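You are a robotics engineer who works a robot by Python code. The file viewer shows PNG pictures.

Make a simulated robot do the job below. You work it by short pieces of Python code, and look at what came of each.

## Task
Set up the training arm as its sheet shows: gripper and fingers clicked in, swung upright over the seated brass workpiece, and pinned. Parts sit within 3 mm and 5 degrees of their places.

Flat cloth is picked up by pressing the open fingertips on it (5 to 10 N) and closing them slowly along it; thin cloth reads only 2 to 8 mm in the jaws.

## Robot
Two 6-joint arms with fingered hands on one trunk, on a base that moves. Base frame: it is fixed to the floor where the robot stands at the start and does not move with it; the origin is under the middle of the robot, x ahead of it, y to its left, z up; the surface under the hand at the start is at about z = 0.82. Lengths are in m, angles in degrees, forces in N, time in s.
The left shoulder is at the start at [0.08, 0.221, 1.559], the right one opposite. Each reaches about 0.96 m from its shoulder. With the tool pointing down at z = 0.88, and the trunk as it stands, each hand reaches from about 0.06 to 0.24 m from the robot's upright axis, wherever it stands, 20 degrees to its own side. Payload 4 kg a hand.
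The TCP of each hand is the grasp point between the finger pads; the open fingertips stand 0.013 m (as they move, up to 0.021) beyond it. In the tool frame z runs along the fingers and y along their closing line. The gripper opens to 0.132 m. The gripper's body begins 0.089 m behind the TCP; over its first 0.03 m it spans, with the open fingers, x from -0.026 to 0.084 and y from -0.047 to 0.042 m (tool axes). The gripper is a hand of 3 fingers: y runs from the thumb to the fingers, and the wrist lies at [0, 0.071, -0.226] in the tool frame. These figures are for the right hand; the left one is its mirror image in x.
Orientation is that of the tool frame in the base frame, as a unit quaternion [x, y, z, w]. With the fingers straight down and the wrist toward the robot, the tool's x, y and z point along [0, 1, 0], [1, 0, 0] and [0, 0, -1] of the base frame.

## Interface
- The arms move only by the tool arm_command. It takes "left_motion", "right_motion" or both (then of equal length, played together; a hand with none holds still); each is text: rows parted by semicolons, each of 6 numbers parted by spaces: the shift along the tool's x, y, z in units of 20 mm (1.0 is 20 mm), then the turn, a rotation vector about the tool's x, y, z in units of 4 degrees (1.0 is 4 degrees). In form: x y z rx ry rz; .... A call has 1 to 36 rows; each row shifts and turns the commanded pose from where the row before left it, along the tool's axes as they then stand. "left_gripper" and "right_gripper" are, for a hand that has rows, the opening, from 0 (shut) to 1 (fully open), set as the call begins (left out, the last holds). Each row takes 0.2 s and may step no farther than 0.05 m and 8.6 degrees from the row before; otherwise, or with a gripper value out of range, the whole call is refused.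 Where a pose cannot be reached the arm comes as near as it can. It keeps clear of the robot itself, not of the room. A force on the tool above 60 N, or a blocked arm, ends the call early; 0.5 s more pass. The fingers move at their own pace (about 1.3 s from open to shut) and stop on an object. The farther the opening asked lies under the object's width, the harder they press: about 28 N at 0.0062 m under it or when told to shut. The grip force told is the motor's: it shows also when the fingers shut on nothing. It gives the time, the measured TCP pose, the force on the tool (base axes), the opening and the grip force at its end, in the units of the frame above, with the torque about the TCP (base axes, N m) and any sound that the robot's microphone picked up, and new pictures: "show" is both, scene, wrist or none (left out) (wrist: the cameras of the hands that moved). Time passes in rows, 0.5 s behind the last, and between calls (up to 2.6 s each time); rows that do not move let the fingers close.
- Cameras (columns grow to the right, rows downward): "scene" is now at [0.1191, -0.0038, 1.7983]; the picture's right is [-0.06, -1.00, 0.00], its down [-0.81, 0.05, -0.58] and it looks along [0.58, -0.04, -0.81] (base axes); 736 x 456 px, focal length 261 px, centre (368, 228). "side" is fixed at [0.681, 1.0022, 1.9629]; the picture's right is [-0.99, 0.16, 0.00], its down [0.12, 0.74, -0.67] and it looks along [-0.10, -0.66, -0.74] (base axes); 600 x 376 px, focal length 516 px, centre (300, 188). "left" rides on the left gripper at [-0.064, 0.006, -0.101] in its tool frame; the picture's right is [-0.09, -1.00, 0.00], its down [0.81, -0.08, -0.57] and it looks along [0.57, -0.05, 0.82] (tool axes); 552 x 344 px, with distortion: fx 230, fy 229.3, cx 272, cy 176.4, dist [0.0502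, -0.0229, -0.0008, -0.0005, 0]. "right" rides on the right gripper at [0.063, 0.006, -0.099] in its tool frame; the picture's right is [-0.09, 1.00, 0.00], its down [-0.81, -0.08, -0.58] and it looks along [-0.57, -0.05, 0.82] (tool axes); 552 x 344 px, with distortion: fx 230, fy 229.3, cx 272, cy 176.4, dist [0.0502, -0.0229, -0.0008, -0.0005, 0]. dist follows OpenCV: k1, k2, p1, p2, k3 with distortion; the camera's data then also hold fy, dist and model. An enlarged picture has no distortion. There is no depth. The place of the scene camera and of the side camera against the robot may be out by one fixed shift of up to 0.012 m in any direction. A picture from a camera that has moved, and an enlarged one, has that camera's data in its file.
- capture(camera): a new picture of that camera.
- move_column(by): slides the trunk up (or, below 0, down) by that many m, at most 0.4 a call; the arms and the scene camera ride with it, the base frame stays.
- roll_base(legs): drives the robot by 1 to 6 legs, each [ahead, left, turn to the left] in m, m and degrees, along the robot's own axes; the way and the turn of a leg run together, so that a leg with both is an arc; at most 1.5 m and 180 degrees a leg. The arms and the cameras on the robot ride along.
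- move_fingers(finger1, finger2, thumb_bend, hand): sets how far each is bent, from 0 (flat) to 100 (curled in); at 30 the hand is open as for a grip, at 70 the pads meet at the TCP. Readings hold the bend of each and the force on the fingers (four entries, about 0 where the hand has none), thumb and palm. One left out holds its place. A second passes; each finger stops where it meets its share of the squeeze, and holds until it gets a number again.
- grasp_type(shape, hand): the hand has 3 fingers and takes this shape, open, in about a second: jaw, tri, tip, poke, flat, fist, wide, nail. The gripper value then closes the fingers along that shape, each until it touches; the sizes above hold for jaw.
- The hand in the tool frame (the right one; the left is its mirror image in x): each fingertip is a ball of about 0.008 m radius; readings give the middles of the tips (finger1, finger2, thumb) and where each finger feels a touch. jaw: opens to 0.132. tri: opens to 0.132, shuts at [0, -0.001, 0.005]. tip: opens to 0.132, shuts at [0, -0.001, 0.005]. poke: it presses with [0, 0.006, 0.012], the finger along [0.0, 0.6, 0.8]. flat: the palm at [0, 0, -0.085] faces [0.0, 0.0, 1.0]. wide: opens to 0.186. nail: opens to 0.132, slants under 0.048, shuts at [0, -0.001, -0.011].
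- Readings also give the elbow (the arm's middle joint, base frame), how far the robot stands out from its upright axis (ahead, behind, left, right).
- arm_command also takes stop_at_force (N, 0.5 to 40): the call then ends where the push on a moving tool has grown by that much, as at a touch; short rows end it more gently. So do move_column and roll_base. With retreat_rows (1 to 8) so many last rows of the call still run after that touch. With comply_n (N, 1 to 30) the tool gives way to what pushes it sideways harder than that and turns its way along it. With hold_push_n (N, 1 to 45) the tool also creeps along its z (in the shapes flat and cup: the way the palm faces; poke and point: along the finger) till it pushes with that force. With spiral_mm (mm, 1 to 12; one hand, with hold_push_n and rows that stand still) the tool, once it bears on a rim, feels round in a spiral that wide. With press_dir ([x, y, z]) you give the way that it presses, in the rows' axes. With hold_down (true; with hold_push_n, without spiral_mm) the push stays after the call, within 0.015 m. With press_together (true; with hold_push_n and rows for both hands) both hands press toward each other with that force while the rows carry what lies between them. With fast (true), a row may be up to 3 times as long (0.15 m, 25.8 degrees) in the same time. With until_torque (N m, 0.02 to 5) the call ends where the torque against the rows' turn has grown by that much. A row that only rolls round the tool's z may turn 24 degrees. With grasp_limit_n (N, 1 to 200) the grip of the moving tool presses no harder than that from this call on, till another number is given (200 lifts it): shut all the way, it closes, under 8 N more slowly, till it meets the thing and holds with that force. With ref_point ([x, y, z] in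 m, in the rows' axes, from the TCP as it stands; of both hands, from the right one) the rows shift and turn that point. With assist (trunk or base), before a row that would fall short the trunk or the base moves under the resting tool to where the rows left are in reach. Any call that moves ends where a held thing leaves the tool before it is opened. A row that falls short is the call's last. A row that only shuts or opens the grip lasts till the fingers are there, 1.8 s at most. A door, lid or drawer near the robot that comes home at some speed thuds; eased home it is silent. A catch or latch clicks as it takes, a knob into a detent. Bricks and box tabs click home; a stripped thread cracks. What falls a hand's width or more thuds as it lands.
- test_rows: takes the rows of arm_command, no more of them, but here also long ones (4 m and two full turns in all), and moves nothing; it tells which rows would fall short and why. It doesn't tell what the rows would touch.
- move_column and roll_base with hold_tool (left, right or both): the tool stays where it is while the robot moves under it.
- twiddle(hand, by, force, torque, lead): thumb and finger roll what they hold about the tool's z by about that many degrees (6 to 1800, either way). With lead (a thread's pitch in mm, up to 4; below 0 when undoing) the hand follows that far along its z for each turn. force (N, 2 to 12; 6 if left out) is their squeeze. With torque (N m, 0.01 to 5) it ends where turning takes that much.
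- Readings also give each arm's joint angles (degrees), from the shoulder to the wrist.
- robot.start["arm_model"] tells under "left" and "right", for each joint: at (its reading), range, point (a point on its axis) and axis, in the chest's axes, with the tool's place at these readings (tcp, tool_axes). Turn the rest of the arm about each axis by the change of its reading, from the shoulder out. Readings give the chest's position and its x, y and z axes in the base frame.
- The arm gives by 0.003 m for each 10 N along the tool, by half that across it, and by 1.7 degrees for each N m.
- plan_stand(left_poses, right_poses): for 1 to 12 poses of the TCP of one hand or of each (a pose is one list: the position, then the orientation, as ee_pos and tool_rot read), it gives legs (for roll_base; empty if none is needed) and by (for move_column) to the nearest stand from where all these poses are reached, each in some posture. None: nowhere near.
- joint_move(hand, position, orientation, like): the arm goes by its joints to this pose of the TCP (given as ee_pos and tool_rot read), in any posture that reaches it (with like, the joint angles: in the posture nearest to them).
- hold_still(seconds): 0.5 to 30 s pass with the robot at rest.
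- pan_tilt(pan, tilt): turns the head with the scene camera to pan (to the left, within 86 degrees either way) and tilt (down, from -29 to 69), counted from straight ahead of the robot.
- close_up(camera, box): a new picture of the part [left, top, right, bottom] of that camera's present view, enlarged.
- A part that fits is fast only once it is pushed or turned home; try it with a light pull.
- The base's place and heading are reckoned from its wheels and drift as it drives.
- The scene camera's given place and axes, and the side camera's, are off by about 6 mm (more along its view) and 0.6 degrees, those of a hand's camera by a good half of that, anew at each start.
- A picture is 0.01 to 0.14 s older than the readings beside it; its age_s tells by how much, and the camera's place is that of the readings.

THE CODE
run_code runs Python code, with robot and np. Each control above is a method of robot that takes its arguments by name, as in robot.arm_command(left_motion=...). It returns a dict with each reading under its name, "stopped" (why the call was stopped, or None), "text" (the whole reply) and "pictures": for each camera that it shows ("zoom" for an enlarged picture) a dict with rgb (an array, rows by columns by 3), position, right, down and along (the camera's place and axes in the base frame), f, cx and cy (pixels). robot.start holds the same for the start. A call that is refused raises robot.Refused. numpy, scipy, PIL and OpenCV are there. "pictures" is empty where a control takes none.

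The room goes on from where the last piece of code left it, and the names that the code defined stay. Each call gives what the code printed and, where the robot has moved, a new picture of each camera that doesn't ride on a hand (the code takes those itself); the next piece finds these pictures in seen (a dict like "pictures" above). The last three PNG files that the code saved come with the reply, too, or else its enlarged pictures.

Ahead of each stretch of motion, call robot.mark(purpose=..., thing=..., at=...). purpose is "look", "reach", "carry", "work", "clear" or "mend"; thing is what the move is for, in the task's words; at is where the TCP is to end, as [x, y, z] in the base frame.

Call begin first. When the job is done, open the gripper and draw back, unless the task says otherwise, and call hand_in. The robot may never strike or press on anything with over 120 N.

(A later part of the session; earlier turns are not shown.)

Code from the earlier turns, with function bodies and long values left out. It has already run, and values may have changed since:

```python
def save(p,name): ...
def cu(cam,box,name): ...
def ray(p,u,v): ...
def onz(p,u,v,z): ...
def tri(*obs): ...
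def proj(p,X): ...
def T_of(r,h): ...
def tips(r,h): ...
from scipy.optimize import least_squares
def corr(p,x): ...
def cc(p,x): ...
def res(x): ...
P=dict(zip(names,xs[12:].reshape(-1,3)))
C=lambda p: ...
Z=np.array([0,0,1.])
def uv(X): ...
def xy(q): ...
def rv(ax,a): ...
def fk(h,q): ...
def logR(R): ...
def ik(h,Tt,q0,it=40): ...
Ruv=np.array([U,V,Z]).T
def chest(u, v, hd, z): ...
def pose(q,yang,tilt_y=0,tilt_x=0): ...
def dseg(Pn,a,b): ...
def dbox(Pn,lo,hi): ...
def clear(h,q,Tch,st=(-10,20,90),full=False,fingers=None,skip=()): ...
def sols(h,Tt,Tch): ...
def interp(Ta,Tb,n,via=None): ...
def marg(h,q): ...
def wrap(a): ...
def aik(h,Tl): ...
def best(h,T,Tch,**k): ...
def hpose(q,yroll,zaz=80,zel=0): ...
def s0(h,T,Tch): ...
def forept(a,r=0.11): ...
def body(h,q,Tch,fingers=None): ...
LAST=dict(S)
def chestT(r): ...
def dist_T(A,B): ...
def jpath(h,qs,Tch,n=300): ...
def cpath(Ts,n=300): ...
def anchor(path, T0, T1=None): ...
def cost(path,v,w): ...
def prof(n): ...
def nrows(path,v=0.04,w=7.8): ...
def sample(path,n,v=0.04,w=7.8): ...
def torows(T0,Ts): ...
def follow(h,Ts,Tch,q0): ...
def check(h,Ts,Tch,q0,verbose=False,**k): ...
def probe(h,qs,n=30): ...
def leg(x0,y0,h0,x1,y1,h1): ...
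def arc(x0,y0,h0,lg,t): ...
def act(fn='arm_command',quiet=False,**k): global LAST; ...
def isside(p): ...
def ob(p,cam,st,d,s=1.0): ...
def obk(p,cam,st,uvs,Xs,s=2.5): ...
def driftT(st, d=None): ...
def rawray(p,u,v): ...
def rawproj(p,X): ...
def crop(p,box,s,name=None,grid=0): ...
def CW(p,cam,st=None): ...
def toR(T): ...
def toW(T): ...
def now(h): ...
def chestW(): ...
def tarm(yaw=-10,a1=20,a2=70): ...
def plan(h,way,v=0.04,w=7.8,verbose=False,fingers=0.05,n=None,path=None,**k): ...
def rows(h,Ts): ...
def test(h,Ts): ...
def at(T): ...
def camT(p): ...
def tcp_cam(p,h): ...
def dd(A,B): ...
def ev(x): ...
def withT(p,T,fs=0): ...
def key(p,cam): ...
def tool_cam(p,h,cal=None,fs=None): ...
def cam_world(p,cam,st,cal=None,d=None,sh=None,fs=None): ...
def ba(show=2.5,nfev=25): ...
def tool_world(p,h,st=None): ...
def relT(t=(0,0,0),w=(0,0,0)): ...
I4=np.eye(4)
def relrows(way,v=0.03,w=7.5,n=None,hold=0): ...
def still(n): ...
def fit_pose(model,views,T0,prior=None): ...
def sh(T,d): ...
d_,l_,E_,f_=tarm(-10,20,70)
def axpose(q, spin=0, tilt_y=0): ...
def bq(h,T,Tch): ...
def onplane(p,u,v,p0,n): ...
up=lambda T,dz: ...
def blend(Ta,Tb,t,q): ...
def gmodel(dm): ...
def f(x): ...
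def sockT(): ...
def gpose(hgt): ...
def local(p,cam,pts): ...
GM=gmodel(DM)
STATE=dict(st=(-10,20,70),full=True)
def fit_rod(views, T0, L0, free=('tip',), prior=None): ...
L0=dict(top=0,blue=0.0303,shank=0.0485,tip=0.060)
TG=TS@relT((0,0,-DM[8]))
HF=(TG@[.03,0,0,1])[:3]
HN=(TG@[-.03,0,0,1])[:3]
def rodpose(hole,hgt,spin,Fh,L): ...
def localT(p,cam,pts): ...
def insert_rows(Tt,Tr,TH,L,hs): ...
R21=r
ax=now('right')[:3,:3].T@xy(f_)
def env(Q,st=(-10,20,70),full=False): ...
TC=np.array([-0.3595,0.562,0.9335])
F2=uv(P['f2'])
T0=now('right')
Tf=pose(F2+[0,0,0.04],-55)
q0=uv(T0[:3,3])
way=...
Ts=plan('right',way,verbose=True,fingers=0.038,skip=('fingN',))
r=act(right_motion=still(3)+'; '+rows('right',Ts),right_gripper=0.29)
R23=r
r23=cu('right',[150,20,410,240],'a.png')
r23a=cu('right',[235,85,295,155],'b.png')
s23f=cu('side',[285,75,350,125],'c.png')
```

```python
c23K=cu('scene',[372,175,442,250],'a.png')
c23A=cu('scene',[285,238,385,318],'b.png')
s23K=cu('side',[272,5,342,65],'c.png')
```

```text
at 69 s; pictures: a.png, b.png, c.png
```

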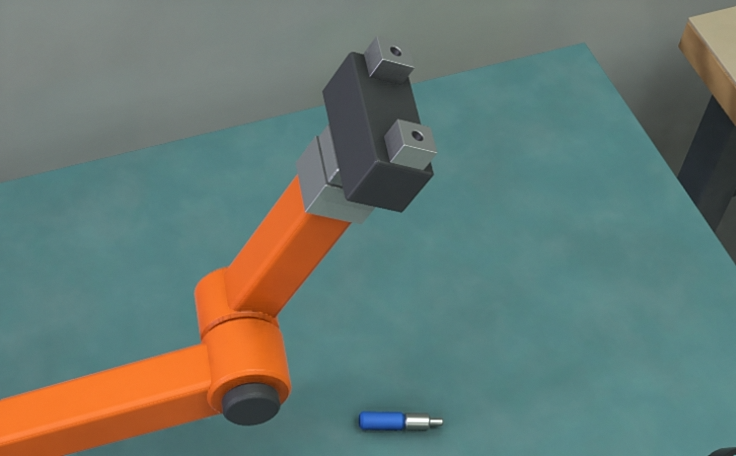

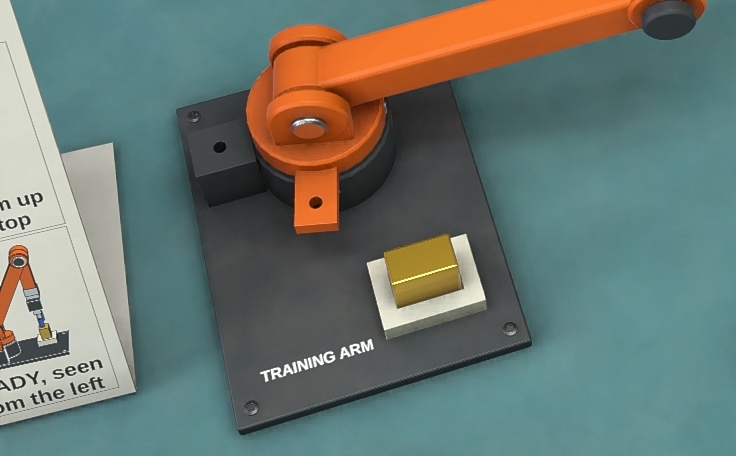

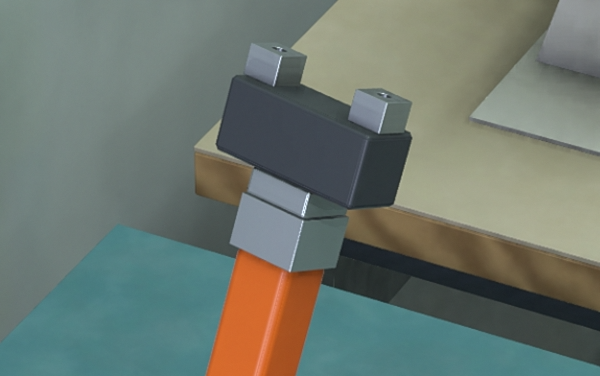

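```python
ob(c23A,'scene',2,dict(screwA=(251.5,408),screwB=(510.5,329),blockhole=(220,147),nest1=(367,263),nest2=(468,234),nest3=(487,296.5),nest4=(382,327)))
ob(r23,'right',2,dict(f2=(253.5,175),th1=(212.5,213),trs=(304,125),tr3=(330,117),tr4=(231,56)),1.2)
ba(nfev=10)
for n in ('screwA','screwB','blockhole','lughole','sbolt','ecap','nest1','nest3'): print(n,uv(P[n]))
sa,sb,bh,lh=[uv(P[n]) for n in ('screwA','screwB','blockhole','lughole')]
pyaw=np.degrees(np.arctan2(sb[1]-sa[1],sb[0]-sa[0]))
TC=np.array([(sa[0]+sb[0])/2,bh[1],uv(P['sbolt'])[2]]);print('plate yaw',pyaw,'TC',TC,np.linalg.norm((bh-TC)[:2]),np.linalg.norm((lh-TC)[:2]),np.degrees(np.arctan2(*(lh-TC)[1::-1])))
def frames(yaw,a1,a2):
    # frames in uv: x along the link, y lateral (away from the lug), z up from it
    T1=relT(TC,(0,0,yaw));T2=T1@relT((0,0,0),(0,-a1,0));T3=T2@relT((0.25,0,0),(0,-(a2-a1),0));return T1,T2,T3
UVT=np.eye(4);UVT[:3,:3]=Ruv
FR0=frames(-10.1,20,70);LOC={}
for n,i in (('lughole',0),('sbolt',0),('ecap',1),('k1',2),('k2',2),('k3',2),('k4',2)):
    LOC[n]=(i,(np.linalg.inv(FR0[i])@np.r_[uv(P[n]),1])[:3]);print(n,LOC[n])
```

```text
scene [-0.0039  0.0045 -0.0047] [-0.2965 -0.4094  0.0703] -0.001
side [ 0.0013  0.0086 -0.0012] [-0.2155 -0.4215 -0.0217] -0.0001
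left [-0.0023 -0.0003  0.0019] [-0.1914  0.4002 -0.0754] 0.0016
right [ 0.0017  0.0003 -0.0115] [-0.1672  0.1186  0.3133] -0.002
drift 1 [0.0006 0.0014] -1.093200112994291
drift 2 [0.007  0.0016] -1.2683940546164847
rms 0.5715901433650467 cost 96.64474105563087 [(('right', 2, 'tr4'), array([1., 3.]))]
shots [('left', array([-0.7, -0. ,  0.7])), ('left', array([-0.3, -0.5,  0.7])), ('left', array([-0.3,  0.5, -0.4])), ('left', array([0.6, 1.5, 0.5])), ('right', array([-1.1,  0.2, -0.3])), ('right', array([-0.1,  0. , -0.1])), ('right', array([-0.9, -0.3, -0.4])), ('right', array([-0.1, -0. , -0. ])), ('right', array([ 0. , -0. , -0.1])), ('right', array([ 1.6,  0.2, -0.5])), ('right', array([ 0.4, -0. ,  0.5])), ('right', array([-1.1, -0.3, -0.1])), ('scene', array([-0.1, -1. ,  0.4])), ('scene', array([ 0.2, -0.8,  1.2])), ('scene', array([-0.2,  0.4, -0.1])), ('scene', array([-0.2,  0.2, -0.4])), ('scene', array([ 0.4,  0.4, -0.5])), ('scene', array([ 0.1,  0.4, -0.2])), ('scene', array([-0.3,  0.2, -0.3])), ('scene', array([ 0. ,  0.3, -0. ]))]
screwA [-0.4474  0.3931  0.8339]
screwB [-0.2711  0.3938  0.8339]
blockhole [-0.4298  0.5614  0.8818]
lughole [-0.3714  0.4925  0.8953]
sbolt [-0.3652  0.5276  0.9332]
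ecap [-0.1321  0.4943  1.0186]
nest1 [-0.3521  0.4615  0.8514]
nest3 [-0.282   0.412   0.8514]
plate yaw 0.22060615021373478 TC [-0.3592  0.5614  0.9332] 0.07056435687108409 0.06996518031689404 -100.04176453079641
lughole (0, array([ 0.0001, -0.07  , -0.0378]))
sbolt (0, array([ 0.    , -0.0343,  0.    ]))
ecap (1, array([ 0.2504, -0.0262, -0.0002]))
k1 (2, array([0.1387, 0.0605, 0.0164]))
k2 (2, array([ 0.1388,  0.0606, -0.0189]))
k3 (2, array([ 0.1387,  0.0254, -0.0189]))
k4 (2, array([0.1387, 0.0254, 0.0163]))
at 69 s; pictures: none, as the robot has not moved
```

```python
GLOC=np.eye(4);GLOC[:3,:3]=np.array([[0,1,0],[0,0,-1],[-1,0,0]]).T;GLOC[:3,3]=[0.1387+0.0597,0.043,0]
for n in ('k1','k2','k3','k4'): LOC[n]=(2,LOC[n][1]+[0,0,0.0013])
for n,x in GM.items(): LOC['g_'+n]=(2,(GLOC@np.r_[x,1])[:3])
for n,s in (('tF',1),('tN',-1)): LOC[n]=(2,(GLOC@[s*0.03,0,-0.0485,1])[:3])
def armpt(n,st): i,x=LOC[n];return (UVT@frames(*st)[i]@np.r_[x,1])[:3]
def fit_arm(views,st0):
    def f(x):
        r=[]
        for cam,pts in views:
            for n,q in pts.items(): r+=list(proj(cam,armpt(n,x))-q)
        return np.r_[r,(x-st0)/20]
    so=least_squares(f,np.array(st0,float),loss='soft_l1',f_scale=2);print('res',np.round(so.fun[:-3],1));return so.x
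AS=fit_arm([(CW(c23K,'scene'),dict(g_nh=(395,51),g_fh=(417,135),g_b2=(347,202),g_b3=(402,212),ecap=(251,408))),(CW(s23K,'side'),dict(g_nh=(279,49),g_fh=(385,95),g_b1=(216,147),g_b2=(351,209),g_b3=(394,204),k4=(302,221))),
 (CW(s23f,'side'),dict(ecap=(263,137))),(CW(c23A,'scene'),dict(lughole=(315.5,203)))],(-12,20,62));print(AS)
def setarm(AS):
    global TG,d_,l_,E_,f_,HF,HN,STATE
    TG=UVT@frames(*AS)[2]@GLOC;d_,l_,E_,f_=tarm(*AS);HF=armpt('g_nh',AS);HN=armpt('g_fh',AS);P['HF']=HF;P['HN']=HN;STATE=dict(st=tuple(AS),full=True)
setarm(AS);print(uv(HF),uv(HN))
A_=tri((CW(c23K,'scene'),359,420),(CW(s23f,'side'),225,272));B_=tri((CW(c23K,'scene'),443,422),(CW(s23f,'side'),318,215));M_=tri((CW(c23K,'scene'),405,422),(CW(s23f,'side'),274,242))
print(uv(A_[0]),A_[1],uv(B_[0]),B_[1],uv(M_[0]),M_[1],np.linalg.norm(A_[0]-B_[0]))
```

```text
res [ 1.   1.2 -0.5  1.9 -2.8 -1.6 -0.4  1.5  0.4 -1.1  1.5  1.1 -0.6  1.1 -0.  -0.5 -2.3 -0.7 -0.5  1.4  1.7 -0.9 -1.9 -3.8  0.2 -0.8]
[-12.9589  20.2165  66.5447]
[-0.0373  0.5623  1.2016] [-0.0507  0.5038  1.2016]
[-0.0157  0.5594  0.8313] [0.0003, 0.0003] [0.0421 0.5414 0.8286] [0.0005, 0.0005] [0.0164 0.5505 0.8279] [0.001, 0.001] 0.06063222010030187
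at 69 s; pictures: none, as the robot has not moved
```

```python
Tt=tool_world(r23,'right');Ti=np.linalg.inv(Tt);x=(Ti@np.r_[P['f2'],1])[:3];print(x,Ti[:3,:3]@-Z)
d=np.array([x[0]-0.0059,x[1]-0.0,x[2]+0.014-0.005]);print(d)
r=act(right_motion=relrows([relT((d[0],d[1],0.024)),relT(d)],v=0.018))
r24=cu('right',[200,70,360,210],'a.png')
print(proj(tool_cam(r24,'right'),(0.0059,0,-0.009)),proj(tool_cam(r24,'right'),(0.0059,0,0.0395)))
```

```text
[ 0.0007 -0.0027  0.0428] [ 0.0007 -0.001   1.    ]
[-0.0052 -0.0027  0.0518]
t 70.0 stopped: None
  right uv [0.0732 0.3148 0.8835] F [0.3, -0.2, -0.4] M [0.0, 0.03, -0.01] open 0.0398 grip 0.1 q [26.5, 3.7, 0.0, 79.4, 40.0, -75.4, 96.8]
  ["right joints allow a turn about the tool's z of: [60.0, -90.0]"]
[245.1933 234.3793] [247.2393 139.7095]
at 70 s; pictures: scene, side, a.png
```

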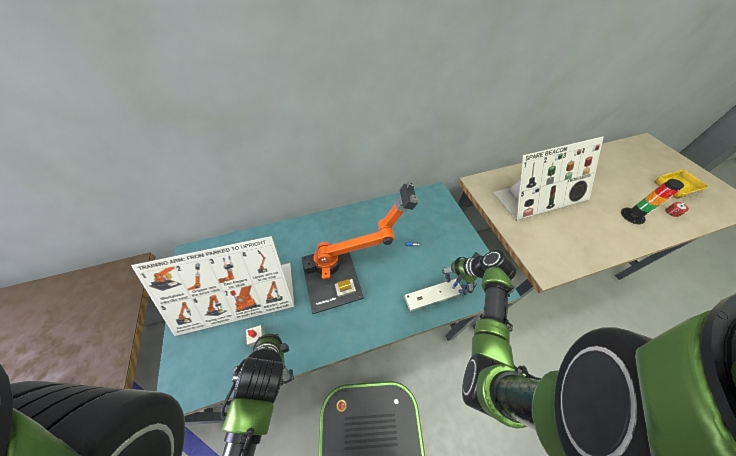

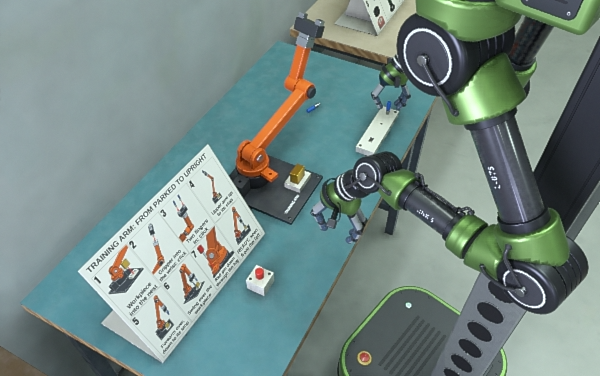

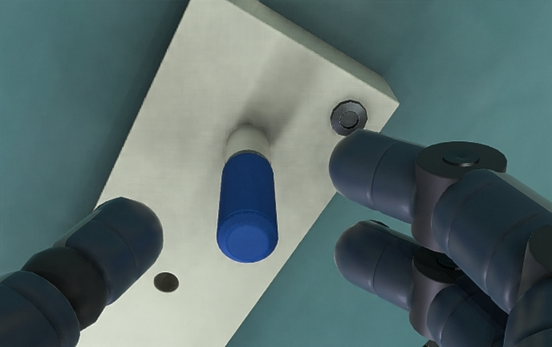

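```python
r=act('move_fingers',finger1=76,thumb_bend=76,hand='right');R24=r
print(r['right_fingertips'],r['right_finger forces'],r.get('right_touch'),r['right_bend'])
r24=cu('right',[200,70,360,210],'a.png')
```

```text
t 71.3 stopped: None
  left uv [-0.541   0.2032  0.997 ] F [-0.5, -0.2, 0.6] M [-0.01, 0.02, -0.01] open 0.0478 grip 0.0 q [-7.9, -46.6, 0.0, 134.4, -21.3, -52.9, -145.8]
  right uv [0.0731 0.3148 0.8836] F [0.3, 0.4, 0.9] M [-0.01, -0.02, 0.02] open 0.0097 grip 8.2 q [26.5, 3.7, 0.0, 79.5, 40.0, -75.4, 96.8]
[[0.0125, 0.0129, 0.0031], [-0.0123, 0.0283, 0.0051], [0.0005, -0.0092, 0.003]] [8.3, 0.1, 0.0, 0.0, 8.4, 0.1] [[0.0087, 0.0085, 0.0038], None, [0.0012, -0.0029, 0.0032]] [68.0, 58.0, 69.0]
at 71 s; pictures: scene, side, a.png
```

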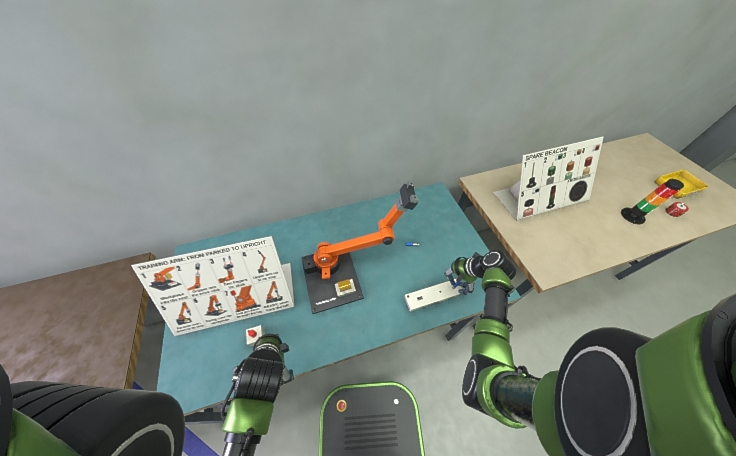

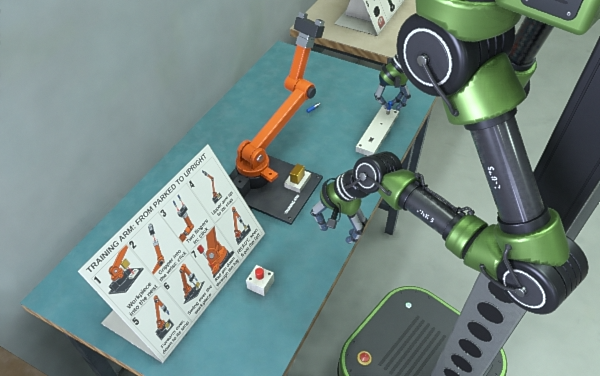

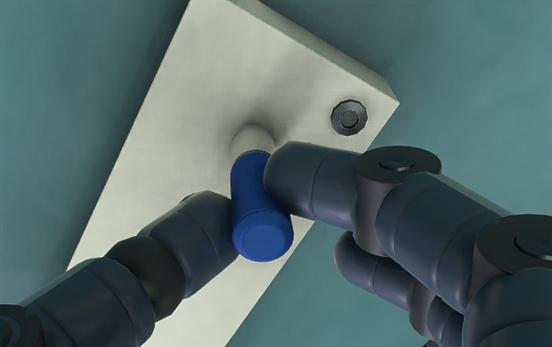

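```python
robot.mark(purpose='carry',thing='second finger into the gripper',at=[round(float(x),4) for x in toR(sh(TG,TG[:3,0]*0.03-TG[:3,2]*0.04))[:3,3]])
r=act(right_motion=torows(I4,[relT((0,0,-d)) for d in (0.004,0.011,0.02,0.03,0.036)]),grasp_limit_n=24);R25=r
print(r['right_fingertips'],r['right_finger forces'],r.get('right_touch'))
r25=cu('right',[220,90,340,200],'a.png')
s25=cu('side',[362,70,417,125],'b.png')
c25=cu('scene',[420,250,500,310],'c.png')
```

```text
t 72.7 stopped: None
  right uv [0.075  0.315  0.9169] F [0.2, 0.2, 0.9] M [0.01, 0.02, -0.01] open 0.0096 grip 7.7 q [26.5, 2.8, 0.0, 86.4, 39.1, -80.1, 100.7]
  ["right joints allow a turn about the tool's z of: [60.0, -60.0]"]
[[0.0125, 0.0129, 0.0031], [-0.0123, 0.0283, 0.0051], [0.0005, -0.0092, 0.003]] [8.4, 0.1, 0.0, 0.0, 8.1, 0.0] [[0.0086, 0.008, 0.0029], None, [0.0022, -0.0022, 0.0043]]
at 73 s; pictures: scene, side, a.png, b.png, c.png
```

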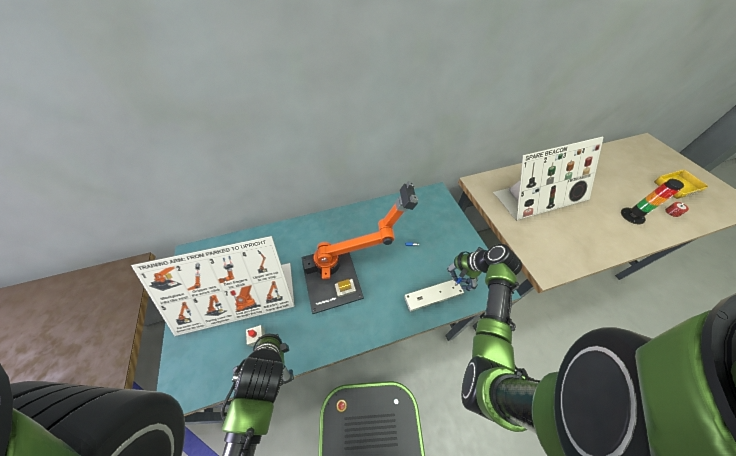

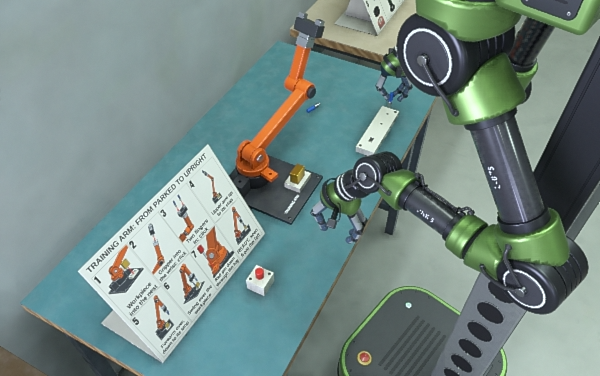

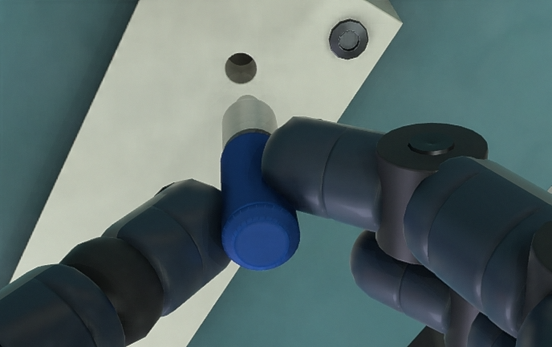

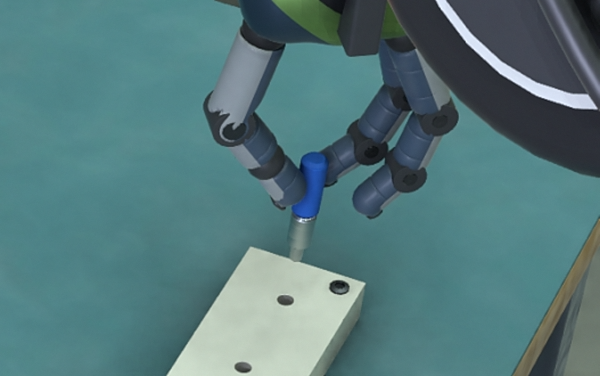

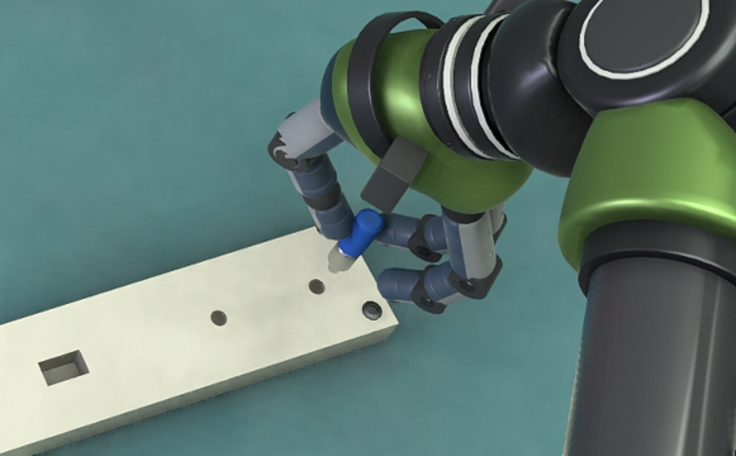

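```python
P['th2']=P['f2']-[0,0,0.0485]
sv,_=localT(s25,'side',dict(th2=(285.5,300),trs=(339,287),th1=(243,367)));cv,_=localT(c25,'scene',dict(th2=(317,286.5),th1=(219,318),trs=(372,310.5)));hv,sft=localT(r25,'right',dict(th2=(240.5,68),trs=(349,39)))
Tt=sh(tool_world(r25,'right'),sft);L0['tip']=0.059
Tr,LF=fit_rod([(hv,dict(top=(261,240),shank=(248,121),tip=(246,107)),2),(sv,dict(top=(315,159),blue=(305,212),shank=(299,243),tip=(296,258)),1.5),(cv,dict(top=(370,221),shank=(339,261),tip=(334,268)),1.5)],Tt@relT((0.005,0.003,-0.01)),L0,free=())
Fh=np.linalg.inv(Tt)@Tr;print(dd(I4,Fh),'tip',Fh@[0,0,LF['tip'],1])
T0=now('right');Tp=rodpose(HF,0.012,-40,Fh,LF['tip']);qp=uv(Tp[:3,3]);print(qp)
way=[blend(T0,Tp,0.08,[0.077,0.33,1.0]),blend(T0,Tp,0.45,[0.05,0.41,1.17]),blend(T0,Tp,0.85,qp+[0.018,-0.055,0.012]),blend(T0,Tp,0.98,qp+[0.005,-0.012,0.009]),Tp]
Ts=plan('right',way,fingers=0.03,skip=('fingF','fingN'));test('right',Ts)
tipw=np.array([uv((T@Fh@[0,0,LF['tip'],1])[:3]) for T in Ts]);print('tip over socket tops',np.c_[(tipw-uv(HF))@f_,(tipw-uv(HF))@l_,(tipw-uv(HF))@np.cross(l_,f_)][-7:])
```

```text
side offset [[0.3, 0.4], [-0.3, 0.2], [-0.0, 0.0]]
scene offset [[0.2, -1.6], [0.4, -1.5], [-0.0, -1.6]]
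right offset [[-1.7, 1.3], [-2.2, 0.5]]
res [ 0.   0.3  0.5  0.9  0.5 -1.1 -0.2  0.3 -0.4 -0.3 -0.4 -0.6 -0.7  1.   0.7 -0.6  0.3 -0.3 -0.7  0.5  0.   0.   0.   0.1 -0. ]
(array([ 5.1,  3.9, -9.8]), array([ 2.3 , -0.81, -0.  ])) tip [0.0042 0.0015 0.0492 1.    ]
[-0.0192  0.5565  1.2598]
right 15 rows; joint margin 10.5 clear (0.058, 'fin', 'grip')
every row is in reach
tip over socket tops [[-0.0057 -0.1108  0.1107]
 [ 0.0157 -0.0943  0.0824]
 [ 0.0325 -0.0747  0.0527]
 [ 0.0349 -0.048   0.0243]
 [ 0.0273 -0.0214  0.0095]
 [ 0.0195 -0.0058  0.0016]
 [ 0.012  -0.      0.    ]]
at 73 s; pictures: scene, side
```

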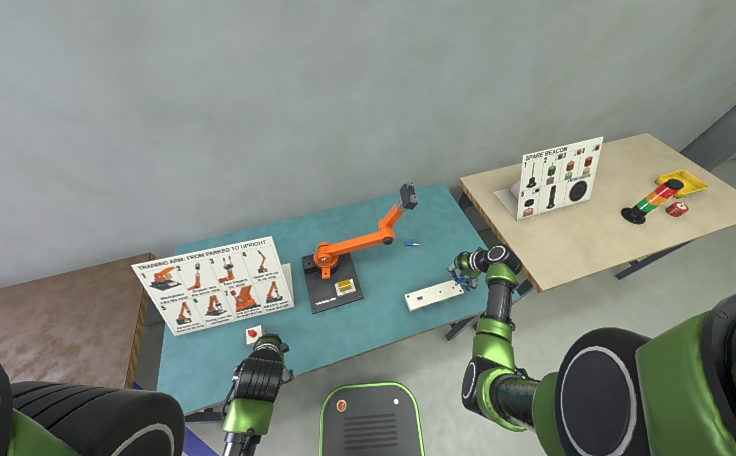

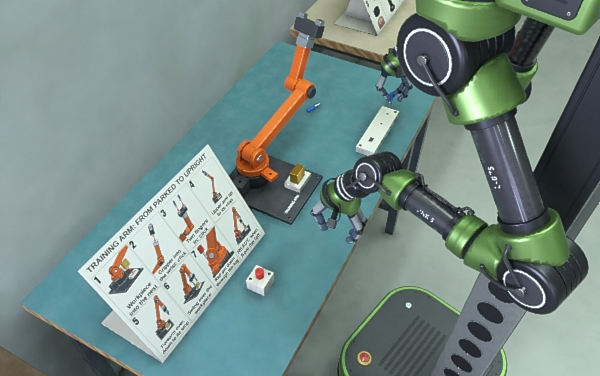

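```python
r=act(right_motion=rows('right',Ts));R26=r
print(r['right_fingertips'],r['right_finger forces'],r.get('right_touch'))
r26=cu('right',[215,75,345,200],'a.png')
s26=cu('side',[275,0,340,45],'b.png')
c26=cu('scene',[380,153,450,208],'c.png')
```

```text
t 77.0 stopped: None
  right uv [-0.0313  0.5598  1.2598] F [-0.5, -0.1, 0.2] M [0.03, 0.01, -0.01] open 0.0096 grip 8.5 q [9.9, 41.2, 0.0, 81.4, 53.2, -94.4, 142.9]
  ["right joints allow a turn about the tool's z of: [30.0, -40.0]"]
[[0.0125, 0.0129, 0.0031], [-0.0123, 0.0283, 0.0051], [0.0005, -0.0092, 0.003]] [8.5, 0.0, 0.0, 0.0, 8.1, 0.1] [[0.0088, 0.0076, 0.003], None, [0.002, -0.0018, 0.0025]]
at 77 s; pictures: scene, side, a.png, b.png, c.png
```

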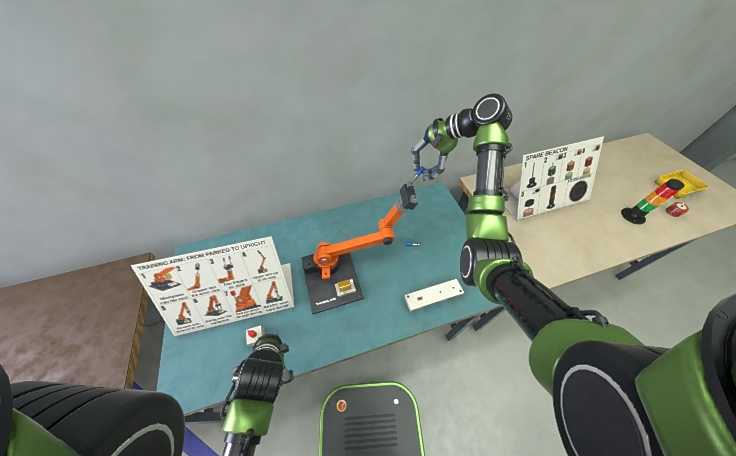

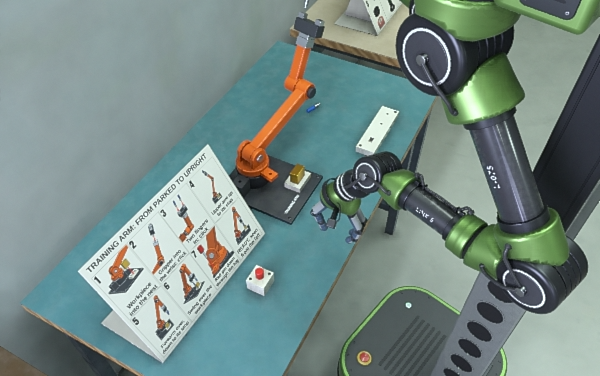

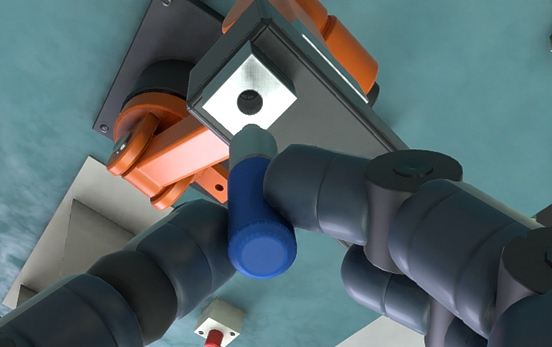

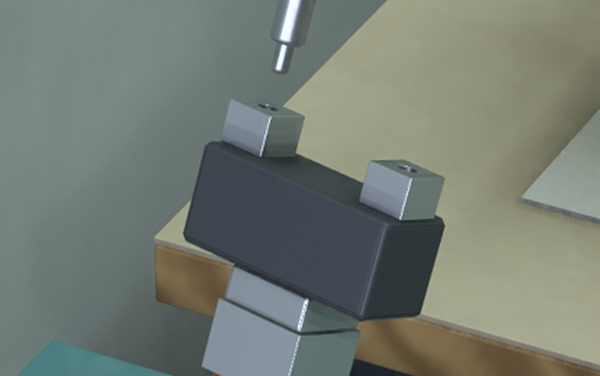

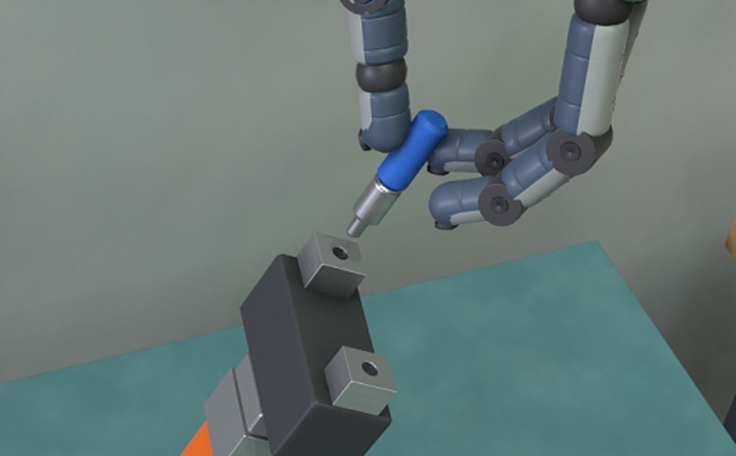

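```python
sv,_=localT(s26,'side',dict(HF=(268,106.5),HN=(408,168)));cv,_=localT(c26,'scene',dict(HF=(341,253),HN=(370,369)));hv,sft=localT(r26,'right',dict(HF=(250,102)))
Tt=sh(tool_world(r26,'right'),sft)
Tr,LF=fit_rod([(hv,dict(top=(265,254),shank=(253,149),tip=(251,134)),2),(sv,dict(shank=(287,38),tip=(280,70)),1.2),(cv,dict(top=(433,121),shank=(366,214),tip=(353,233)),1.5)],Tt@Fh,L0,free=())
TH=TG.copy();TH[:3,3]=HF
e=(np.linalg.inv(TH)@Tr@[0,0,LF['tip'],1])[:3];print('tip vs hole',e*1000,'axis',np.degrees((np.linalg.inv(TH)@Tr)[:2,2]),'in hand',dd(Tt,Tr))
assert np.linalg.norm(e[:2])<0.004
Ts=insert_rows(Tt,Tr,TH,LF['tip'],[0.007,0.003,0.0,-0.003,-0.006,-0.009,-0.011,-0.013,-0.015,-0.0165])
robot.mark(purpose='work',thing='second finger in: click',at=at(Tt@Ts[-4]))
r=act(right_motion=torows(I4,Ts),stop_at_force=13);R27=r
print('in by',-(toW(T_of(r,'right'))[:3,3]-Tt[:3,3])@xy(f_),r['right_fingertips'],r['right_finger forces'])
r27=cu('right',[215,75,345,200],'a.png')
s27=cu('side',[275,0,340,45],'b.png')
c27=cu('scene',[380,153,450,208],'c.png')
```

```text
side offset [[-1.9, -2.0], [-0.4, -1.9]]
scene offset [[0.8, -4.0], [1.7, -3.8]]
right offset [[-1.3, -9.4]]
res [-0.8  0.8 -0.1  0.3  0.  -0.4  0.2  0.9 -0.7  0.7  1.9 -0.6  0.7 -0.1  0.   0.1 -0.   0.   0.  -0.   0. ]
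tip vs hole [ -2.6087  -3.0681 -12.7906] axis [0.4006 0.8836] in hand (array([ 4.2,  3.9, -9.3]), array([ 2.21, -0.16,  0.01]))
Traceback (most recent call last):
  File "code83", line 7, in <module>
    assert np.linalg.norm(e[:2])<0.004
           ^^^^^^^^^^^^^^^^^^^^^^^^^^^
AssertionError
at 77 s; pictures: none, as the robot has not moved
```

```python
Ts=insert_rows(Tt,Tr,TH,LF['tip'],[0.009,0.005,0.002,0.0,-0.003,-0.006,-0.009,-0.011,-0.013,-0.015,-0.0165])
robot.mark(purpose='work',thing='second finger in: click',at=at(Tt@Ts[-4]))
r=act(right_motion=torows(I4,Ts),stop_at_force=13);R27=r
print('in by',-(toW(T_of(r,'right'))[:3,3]-Tt[:3,3])@xy(f_),r['right_fingertips'],r['right_finger forces'])
r27=cu('right',[215,75,345,200],'a.png')
s27=cu('side',[275,0,340,45],'b.png')
c27=cu('scene',[380,153,450,208],'c.png')
```

```text
t 79.7 stopped: None
  right uv [-0.0352  0.5639  1.2371] F [-2.3, -3.2, 8.6] M [-0.05, 0.04, 0.01] open 0.0092 grip 10.6 q [9.6, 40.0, 0.0, 78.7, 53.7, -91.7, 140.7]
  ["right joints allow a turn about the tool's z of: [30.0, -50.0]", 'heard: snap']
in by 0.025308848606047495 [[0.0127, 0.0131, 0.0019], [-0.0123, 0.0283, 0.0051], [0.0005, -0.0092, 0.003]] [10.0, 0.0, 0.1, 0.1, 10.7, 0.0]
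at 80 s; pictures: scene, side, a.png, b.png, c.png
```

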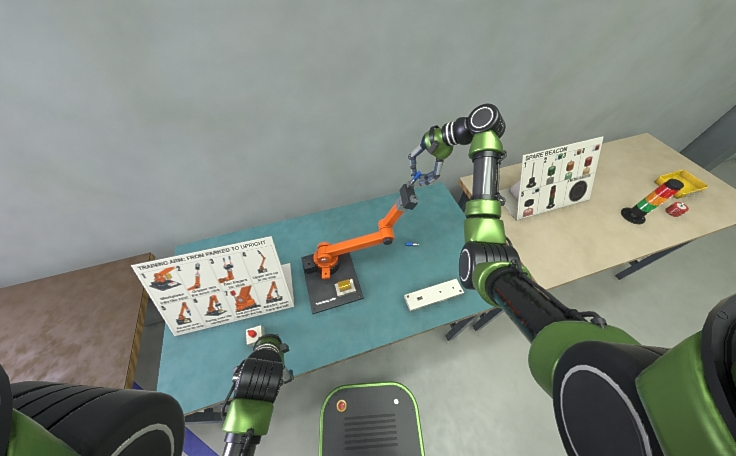

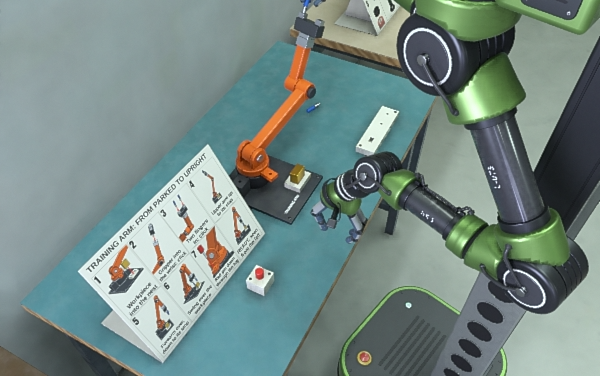

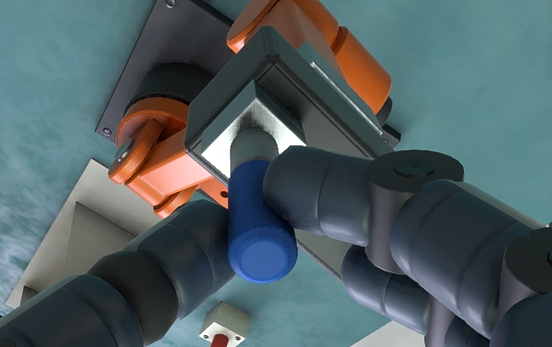

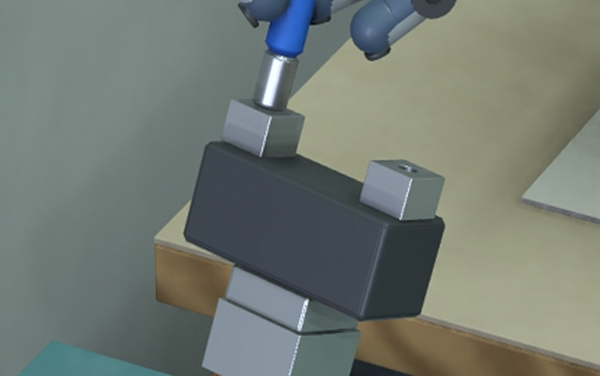

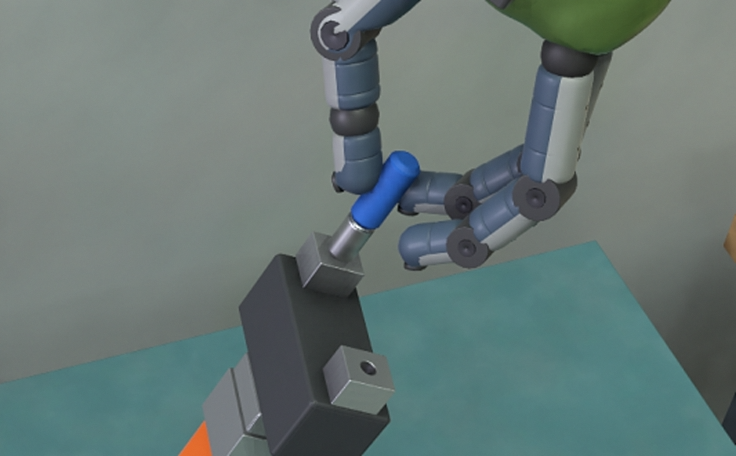

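```python
ax=now('right')[:3,:3].T@xy(f_)
r=act(right_motion=torows(I4,[relT(ax*d) for d in (0.004,0.0065,0.0078,0.0078,0.0078,0.0078)]));R28=r
print('moved',(toW(T_of(r,'right'))[:3,3]-toW(T_of(R27,'right'))[:3,3])@xy(f_),r['right_mean force'],r['right_finger forces'])
s28=cu('side',[275,0,340,45],'a.png')
if r['right_mean force'][2]<-1.5:
    robot.mark(purpose='clear',thing='second finger',at=at(sh(now('right'),xy(f_)*0.05)))
    r=act('grasp_type',shape='nail',hand='right');R29=r
    print(r['right_fingertips'],r['right_finger forces'],r['right_bend'])
    c29=cu('scene',[380,153,450,208],'b.png');r29=cu('right',[150,50,410,240],'c.png')
```

```text
t 80.9 stopped: None
  right uv [-0.0358  0.5641  1.2384] F [-0.9, 0.7, -2.6] M [0.05, 0.0, -0.01] open 0.0096 grip 7.6 q [9.6, 40.3, 0.0, 78.7, 53.8, -92.1, 141.0]
  ["right joints allow a turn about the tool's z of: [30.0, -50.0]"]
moved 0.0009381270533753048 [-0.04, 0.38, -2.18] [8.4, 0.0, 0.0, 0.0, 6.9, 0.1]
t 81.8 stopped: None
  left uv [-0.541   0.2048  0.997 ] F [0.1, 0.3, 0.3] M [0.01, 0.02, -0.01] open 0.0478 grip 0.0 q [-7.9, -46.8, 0.0, 134.5, -21.3, -52.8, -145.7]
  right uv [-0.0349  0.5647  1.24  ] F [-0.4, -0.1, 0.0] M [-0.01, -0.02, -0.01] open 0.1317 grip 0.1 q [9.7, 40.4, 0.0, 78.6, 53.8, -92.1, 141.0]
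[[0.0114, 0.073, 0.0057], [-0.0122, 0.0724, 0.0069], [-0.0003, -0.0728, 0.005]] [0.0, 0.1, 0.0, 0.1, 0.1, 0.0] [31.0, 31.0, 30.0]
at 82 s; pictures: scene, side, a.png, b.png, c.png
```

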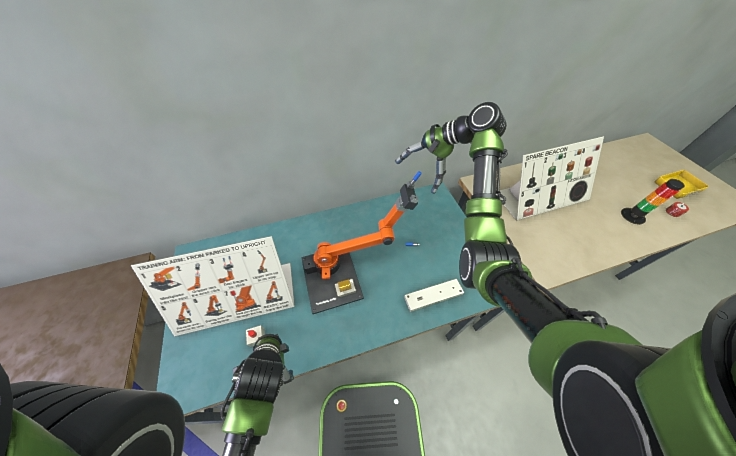

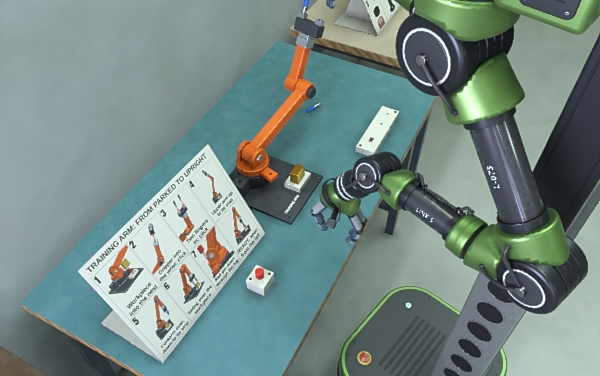

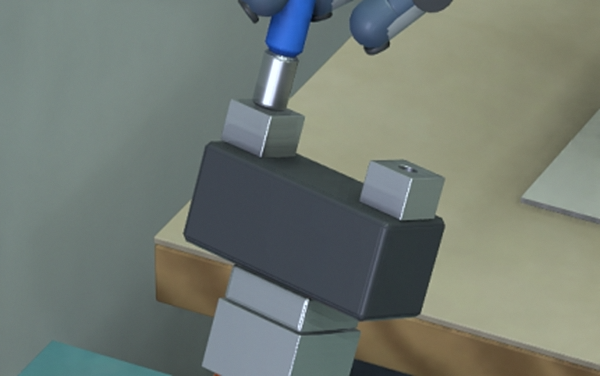

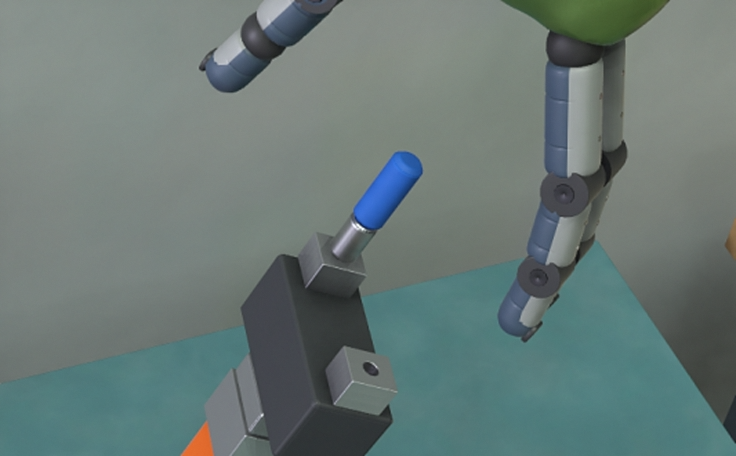

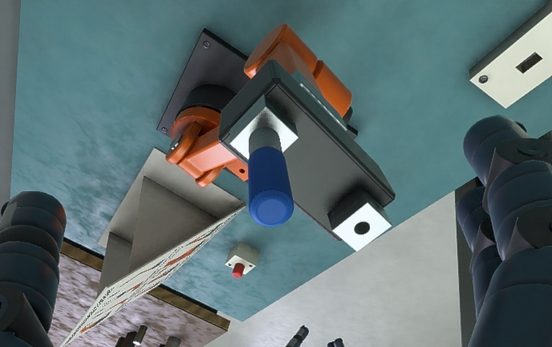

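```python
RA=uv(A_[0]);RB=uv(B_[0]);rd=(RB-RA)*[1,1,0];rd/=np.linalg.norm(rd);print(np.degrees(np.arctan2(rd[1],rd[0])))
RG=RA*[1,1,0]+0.018*rd+[0,0,0.8225]
def sidepose(q,az=0):
    # tool x down the forearm's axis, z along the hinge axis turned by az about the forearm
    x=-xy(f_);z=xy(l_);R=np.array([x,np.cross(z,x),z]).T@rv([1,0,0],np.radians(az));T=np.eye(4);T[:3,:3]=R;T[:3,3]=xy(q);return T
for dz in (-0.07,-0.1,-0.14):
    Tch=sh(chestW(),[0,0,dz]);print('trunk',dz)
    for ya in (-85,-90,-95,-100,-107):
        T=pose(RG,ya);q=s0('right',T,Tch)
        print('  ',ya,bq('right',T,Tch),None if q is None else (clear('right',q,Tch,**STATE,skip=('table',)),clear('right',s0('right',up(T,0.03),Tch),Tch,**STATE,skip=('table',))))
    for az in (-30,0,30): 
        T=sidepose(uv(HN)+0.045*f_,az);print('   ins',az,uv(T[:3,2]),bq('right',T,Tch),clear('right',s0('right',T,Tch),Tch,**STATE))
```

```text
-17.337717844256467
trunk -0.07
   -85 (29, [1, 37, 32, 24, -32, 143]) ((0.047, 'wr', 'fore'), (0.035, 'wr', 'fore'))
   -90 (19, [1, 36, 33, 18, -31, 153]) ((0.042, 'wr', 'fore'), (0.031, 'wr', 'fore'))
   -95 (9, [0, 35, 34, 12, -30, 163]) ((0.037, 'wr', 'fore'), (0.026, 'wr', 'fore'))
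   -100 (-2, [0, 35, 34, 4, -29, 174]) ((0.032, 'wr', 'fore'), (0.021, 'wr', 'fore'))
   -107 (1, [-1, 35, 34, -6, -30, -171]) ((0.025, 'wr', 'fore'), (0.014, 'wr', 'fore'))
   ins -30 [-0.2528  0.9468  0.199 ] (27, [4, -5, 120, -10, -29, -58]) (0.062, 'palm', 'fingN')
   ins 0 [0.2243 0.9745 0.    ] (24, [-15, 1, 123, -55, -69, -27]) (0.062, 'palm', 'fingN')
   ins 30 [ 0.6412  0.7411 -0.199 ] (10, [-25, 17, 110, -73, -105, -25]) (0.062, 'palm', 'fingN')
trunk -0.1
   -85 (23, [1, 32, 44, 20, -40, 149]) ((0.047, 'wr', 'fore'), (0.035, 'wr', 'fore'))
   -90 (15, [1, 32, 45, 15, -39, 157]) ((0.042, 'wr', 'fore'), (0.031, 'wr', 'fore'))
   -95 (6, [0, 31, 46, 9, -38, 166]) ((0.037, 'wr', 'fore'), (0.026, 'wr', 'fore'))
   -100 (-3, [0, 31, 46, 3, -38, 175]) ((0.032, 'wr', 'fore'), (0.021, 'wr', 'fore'))
   -107 (-1, [-1, 31, 46, -5, -38, -173]) ((0.025, 'wr', 'fore'), (0.014, 'wr', 'fore'))
   ins -30 [-0.2528  0.9468  0.199 ] (24, [4, -3, 123, -8, -35, -60]) (0.062, 'palm', 'fingN')
   ins 0 [0.2243 0.9745 0.    ] (21, [-15, 3, 126, -53, -72, -31]) (0.062, 'palm', 'fingN')
   ins 30 [ 0.6412  0.7411 -0.199 ] (9, [-25, 19, 112, -75, -106, -30]) (0.062, 'palm', 'fingN')
trunk -0.14
   -85 (19, [1, 30, 56, 17, -49, 153]) ((0.047, 'wr', 'fore'), (0.035, 'wr', 'fore'))
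   -90 (12, [1, 29, 56, 13, -47, 160]) ((0.042, 'wr', 'fore'), (0.031, 'wr', 'fore'))
   -95 (4, [0, 29, 57, 8, -47, 168]) ((0.037, 'wr', 'fore'), (0.026, 'wr', 'fore'))
   -100 (-3, [0, 29, 57, 3, -46, 175]) ((0.032, 'wr', 'fore'), (0.021, 'wr', 'fore'))
   -107 (-2, [-1, 29, 57, -4, -46, -174]) ((0.025, 'wr', 'fore'), (0.014, 'wr', 'fore'))
   ins -30 [-0.2528  0.9468  0.199 ] (20, [4, 0, 127, -7, -42, -61]) (0.062, 'palm', 'fingN')
   ins 0 [0.2243 0.9745 0.    ] (18, [-15, 7, 129, -51, -77, -37]) (0.062, 'palm', 'fingN')
   ins 30 [ 0.6412  0.7411 -0.199 ] (7, [-25, 23, 114, -76, -108, -36]) (0.062, 'palm', 'fingN')
at 82 s; pictures: none, as the robot has not moved
```

```python
T0=now('right');q0=uv(T0[:3,3]);Tf=pose([0.075,0.46,0.985],-92)
fz=xy(f_)
lift=[sh(T0,fz*d) for d in (0.015,0.04,0.058)]
p=cpath([lift[-1],blend(T0,Tf,0.12,q0+0.062*f_-0.03*l_+0.035*d_),blend(T0,Tf,0.45,[0.08,0.45,1.2]),blend(T0,Tf,0.85,[0.085,0.44,1.06]),Tf])
Ts=lift+sample(p,nrows(p))
_=check('right',Ts,chestW(),LAST['right_joint angles'],True,fingers=0.035,skip=('fingN',),**STATE);test('right',Ts)
Tch=sh(chestW(),[0,0,-0.08]);p2=cpath([up(Tf,-0.08),pose(RG+[0.025,-0.025,0.045],-94),pose(RG+[0,0,0.028],-94)])
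_=check('right',sample(p2,nrows(p2)),Tch,s0('right',p2[0],Tch),True,fingers=0.035,skip=('fingN','table'),**STATE)
```

```text
[-0.0203  0.5605  1.2538] [ 10.  42.  77.  54. -93. 141.] 22 (0.008, 'fin', 'fingF')
[-0.0106  0.5583  1.2767] [ 11.  44.  78.  55. -95. 143.] 20 (0.025, 'fin', 'fingF')
[-0.0036  0.5567  1.2932] [ 12.  45.  78.  55. -96. 144.] 19 (0.041, 'fin', 'fingF')
[0.0055 0.5449 1.2956] [ 13.  44.  81.  55. -98. 145.] 17 (0.044, 'fin', 'fingF')
[0.0239 0.5211 1.2969] [  15.   42.   87.   53. -100.  148.] 15 (0.052, 'fin', 'fingF')
[0.0453 0.4938 1.284 ] [  17.   39.   92.   50. -101.  149.] 14 (0.065, 'fin', 'fingF')
[0.062  0.4728 1.2577] [  19.   35.   95.   48. -101.  148.] 14 (0.08, 'fin', 'fingF')
[0.0745 0.457  1.2259] [ 20.  31.  97.  45. -99. 147.] 16 (0.099, 'fin', 'fingF')
[0.0809 0.4487 1.1899] [ 20.  27.  97.  41. -95. 146.] 20 (0.105, 'fin', 'fingF')
[0.0832 0.4447 1.1525] [ 19.  23.  97.  36. -89. 146.] 26 (0.114, 'fin', 'grip')
[0.0844 0.4418 1.1149] [ 18.  20.  96.  31. -84. 146.] 26 (0.115, 'fin', 'grip')
[0.0849 0.4402 1.0773] [ 17.  18.  93.  26. -77. 147.] 25 (0.105, 'palm', 'grip')
[0.084  0.442  1.0398] [ 15.  16.  89.  23. -71. 149.] 23 (0.099, 'palm', 'grip')
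[0.0799 0.4501 1.011 ] [ 13.  16.  84.  20. -65. 151.] 21 (0.093, 'palm', 'grip')
[0.0767 0.4566 0.9936] [ 12.  17.  81.  18. -61. 152.] 20 (0.091, 'palm', 'grip')
[0.075 0.46  0.985] [ 12.  17.  79.  17. -60. 153.] 19 (0.091, 'palm', 'grip')
right 16 rows; joint margin 13.9 clear (0.008, 'fin', 'fingF')
every row is in reach
[0.065  0.4752 0.8973] [ 10.  19.  75.  16. -57. 155.] 17 (0.091, 'wr', 'grip')
[0.0478 0.4999 0.8841] [  7.  22.  69.  14. -53. 158.] 14 (0.068, 'wr', 'grip')
[0.0301 0.5241 0.8704] [  4.  25.  61.  12. -48. 161.] 11 (0.05, 'wr', 'grip')
[0.0103 0.5462 0.8563] [  1.  29.  52.  11. -42. 163.] 9 (0.036, 'wr', 'fore')
[0.0015 0.5541 0.8505] [  0.  31.  48.  10. -40. 164.] 8 (0.028, 'wr', 'fore')
right 5 rows; joint margin 7.5 clear (0.028, 'wr', 'fore')
at 82 s; pictures: scene, side
```

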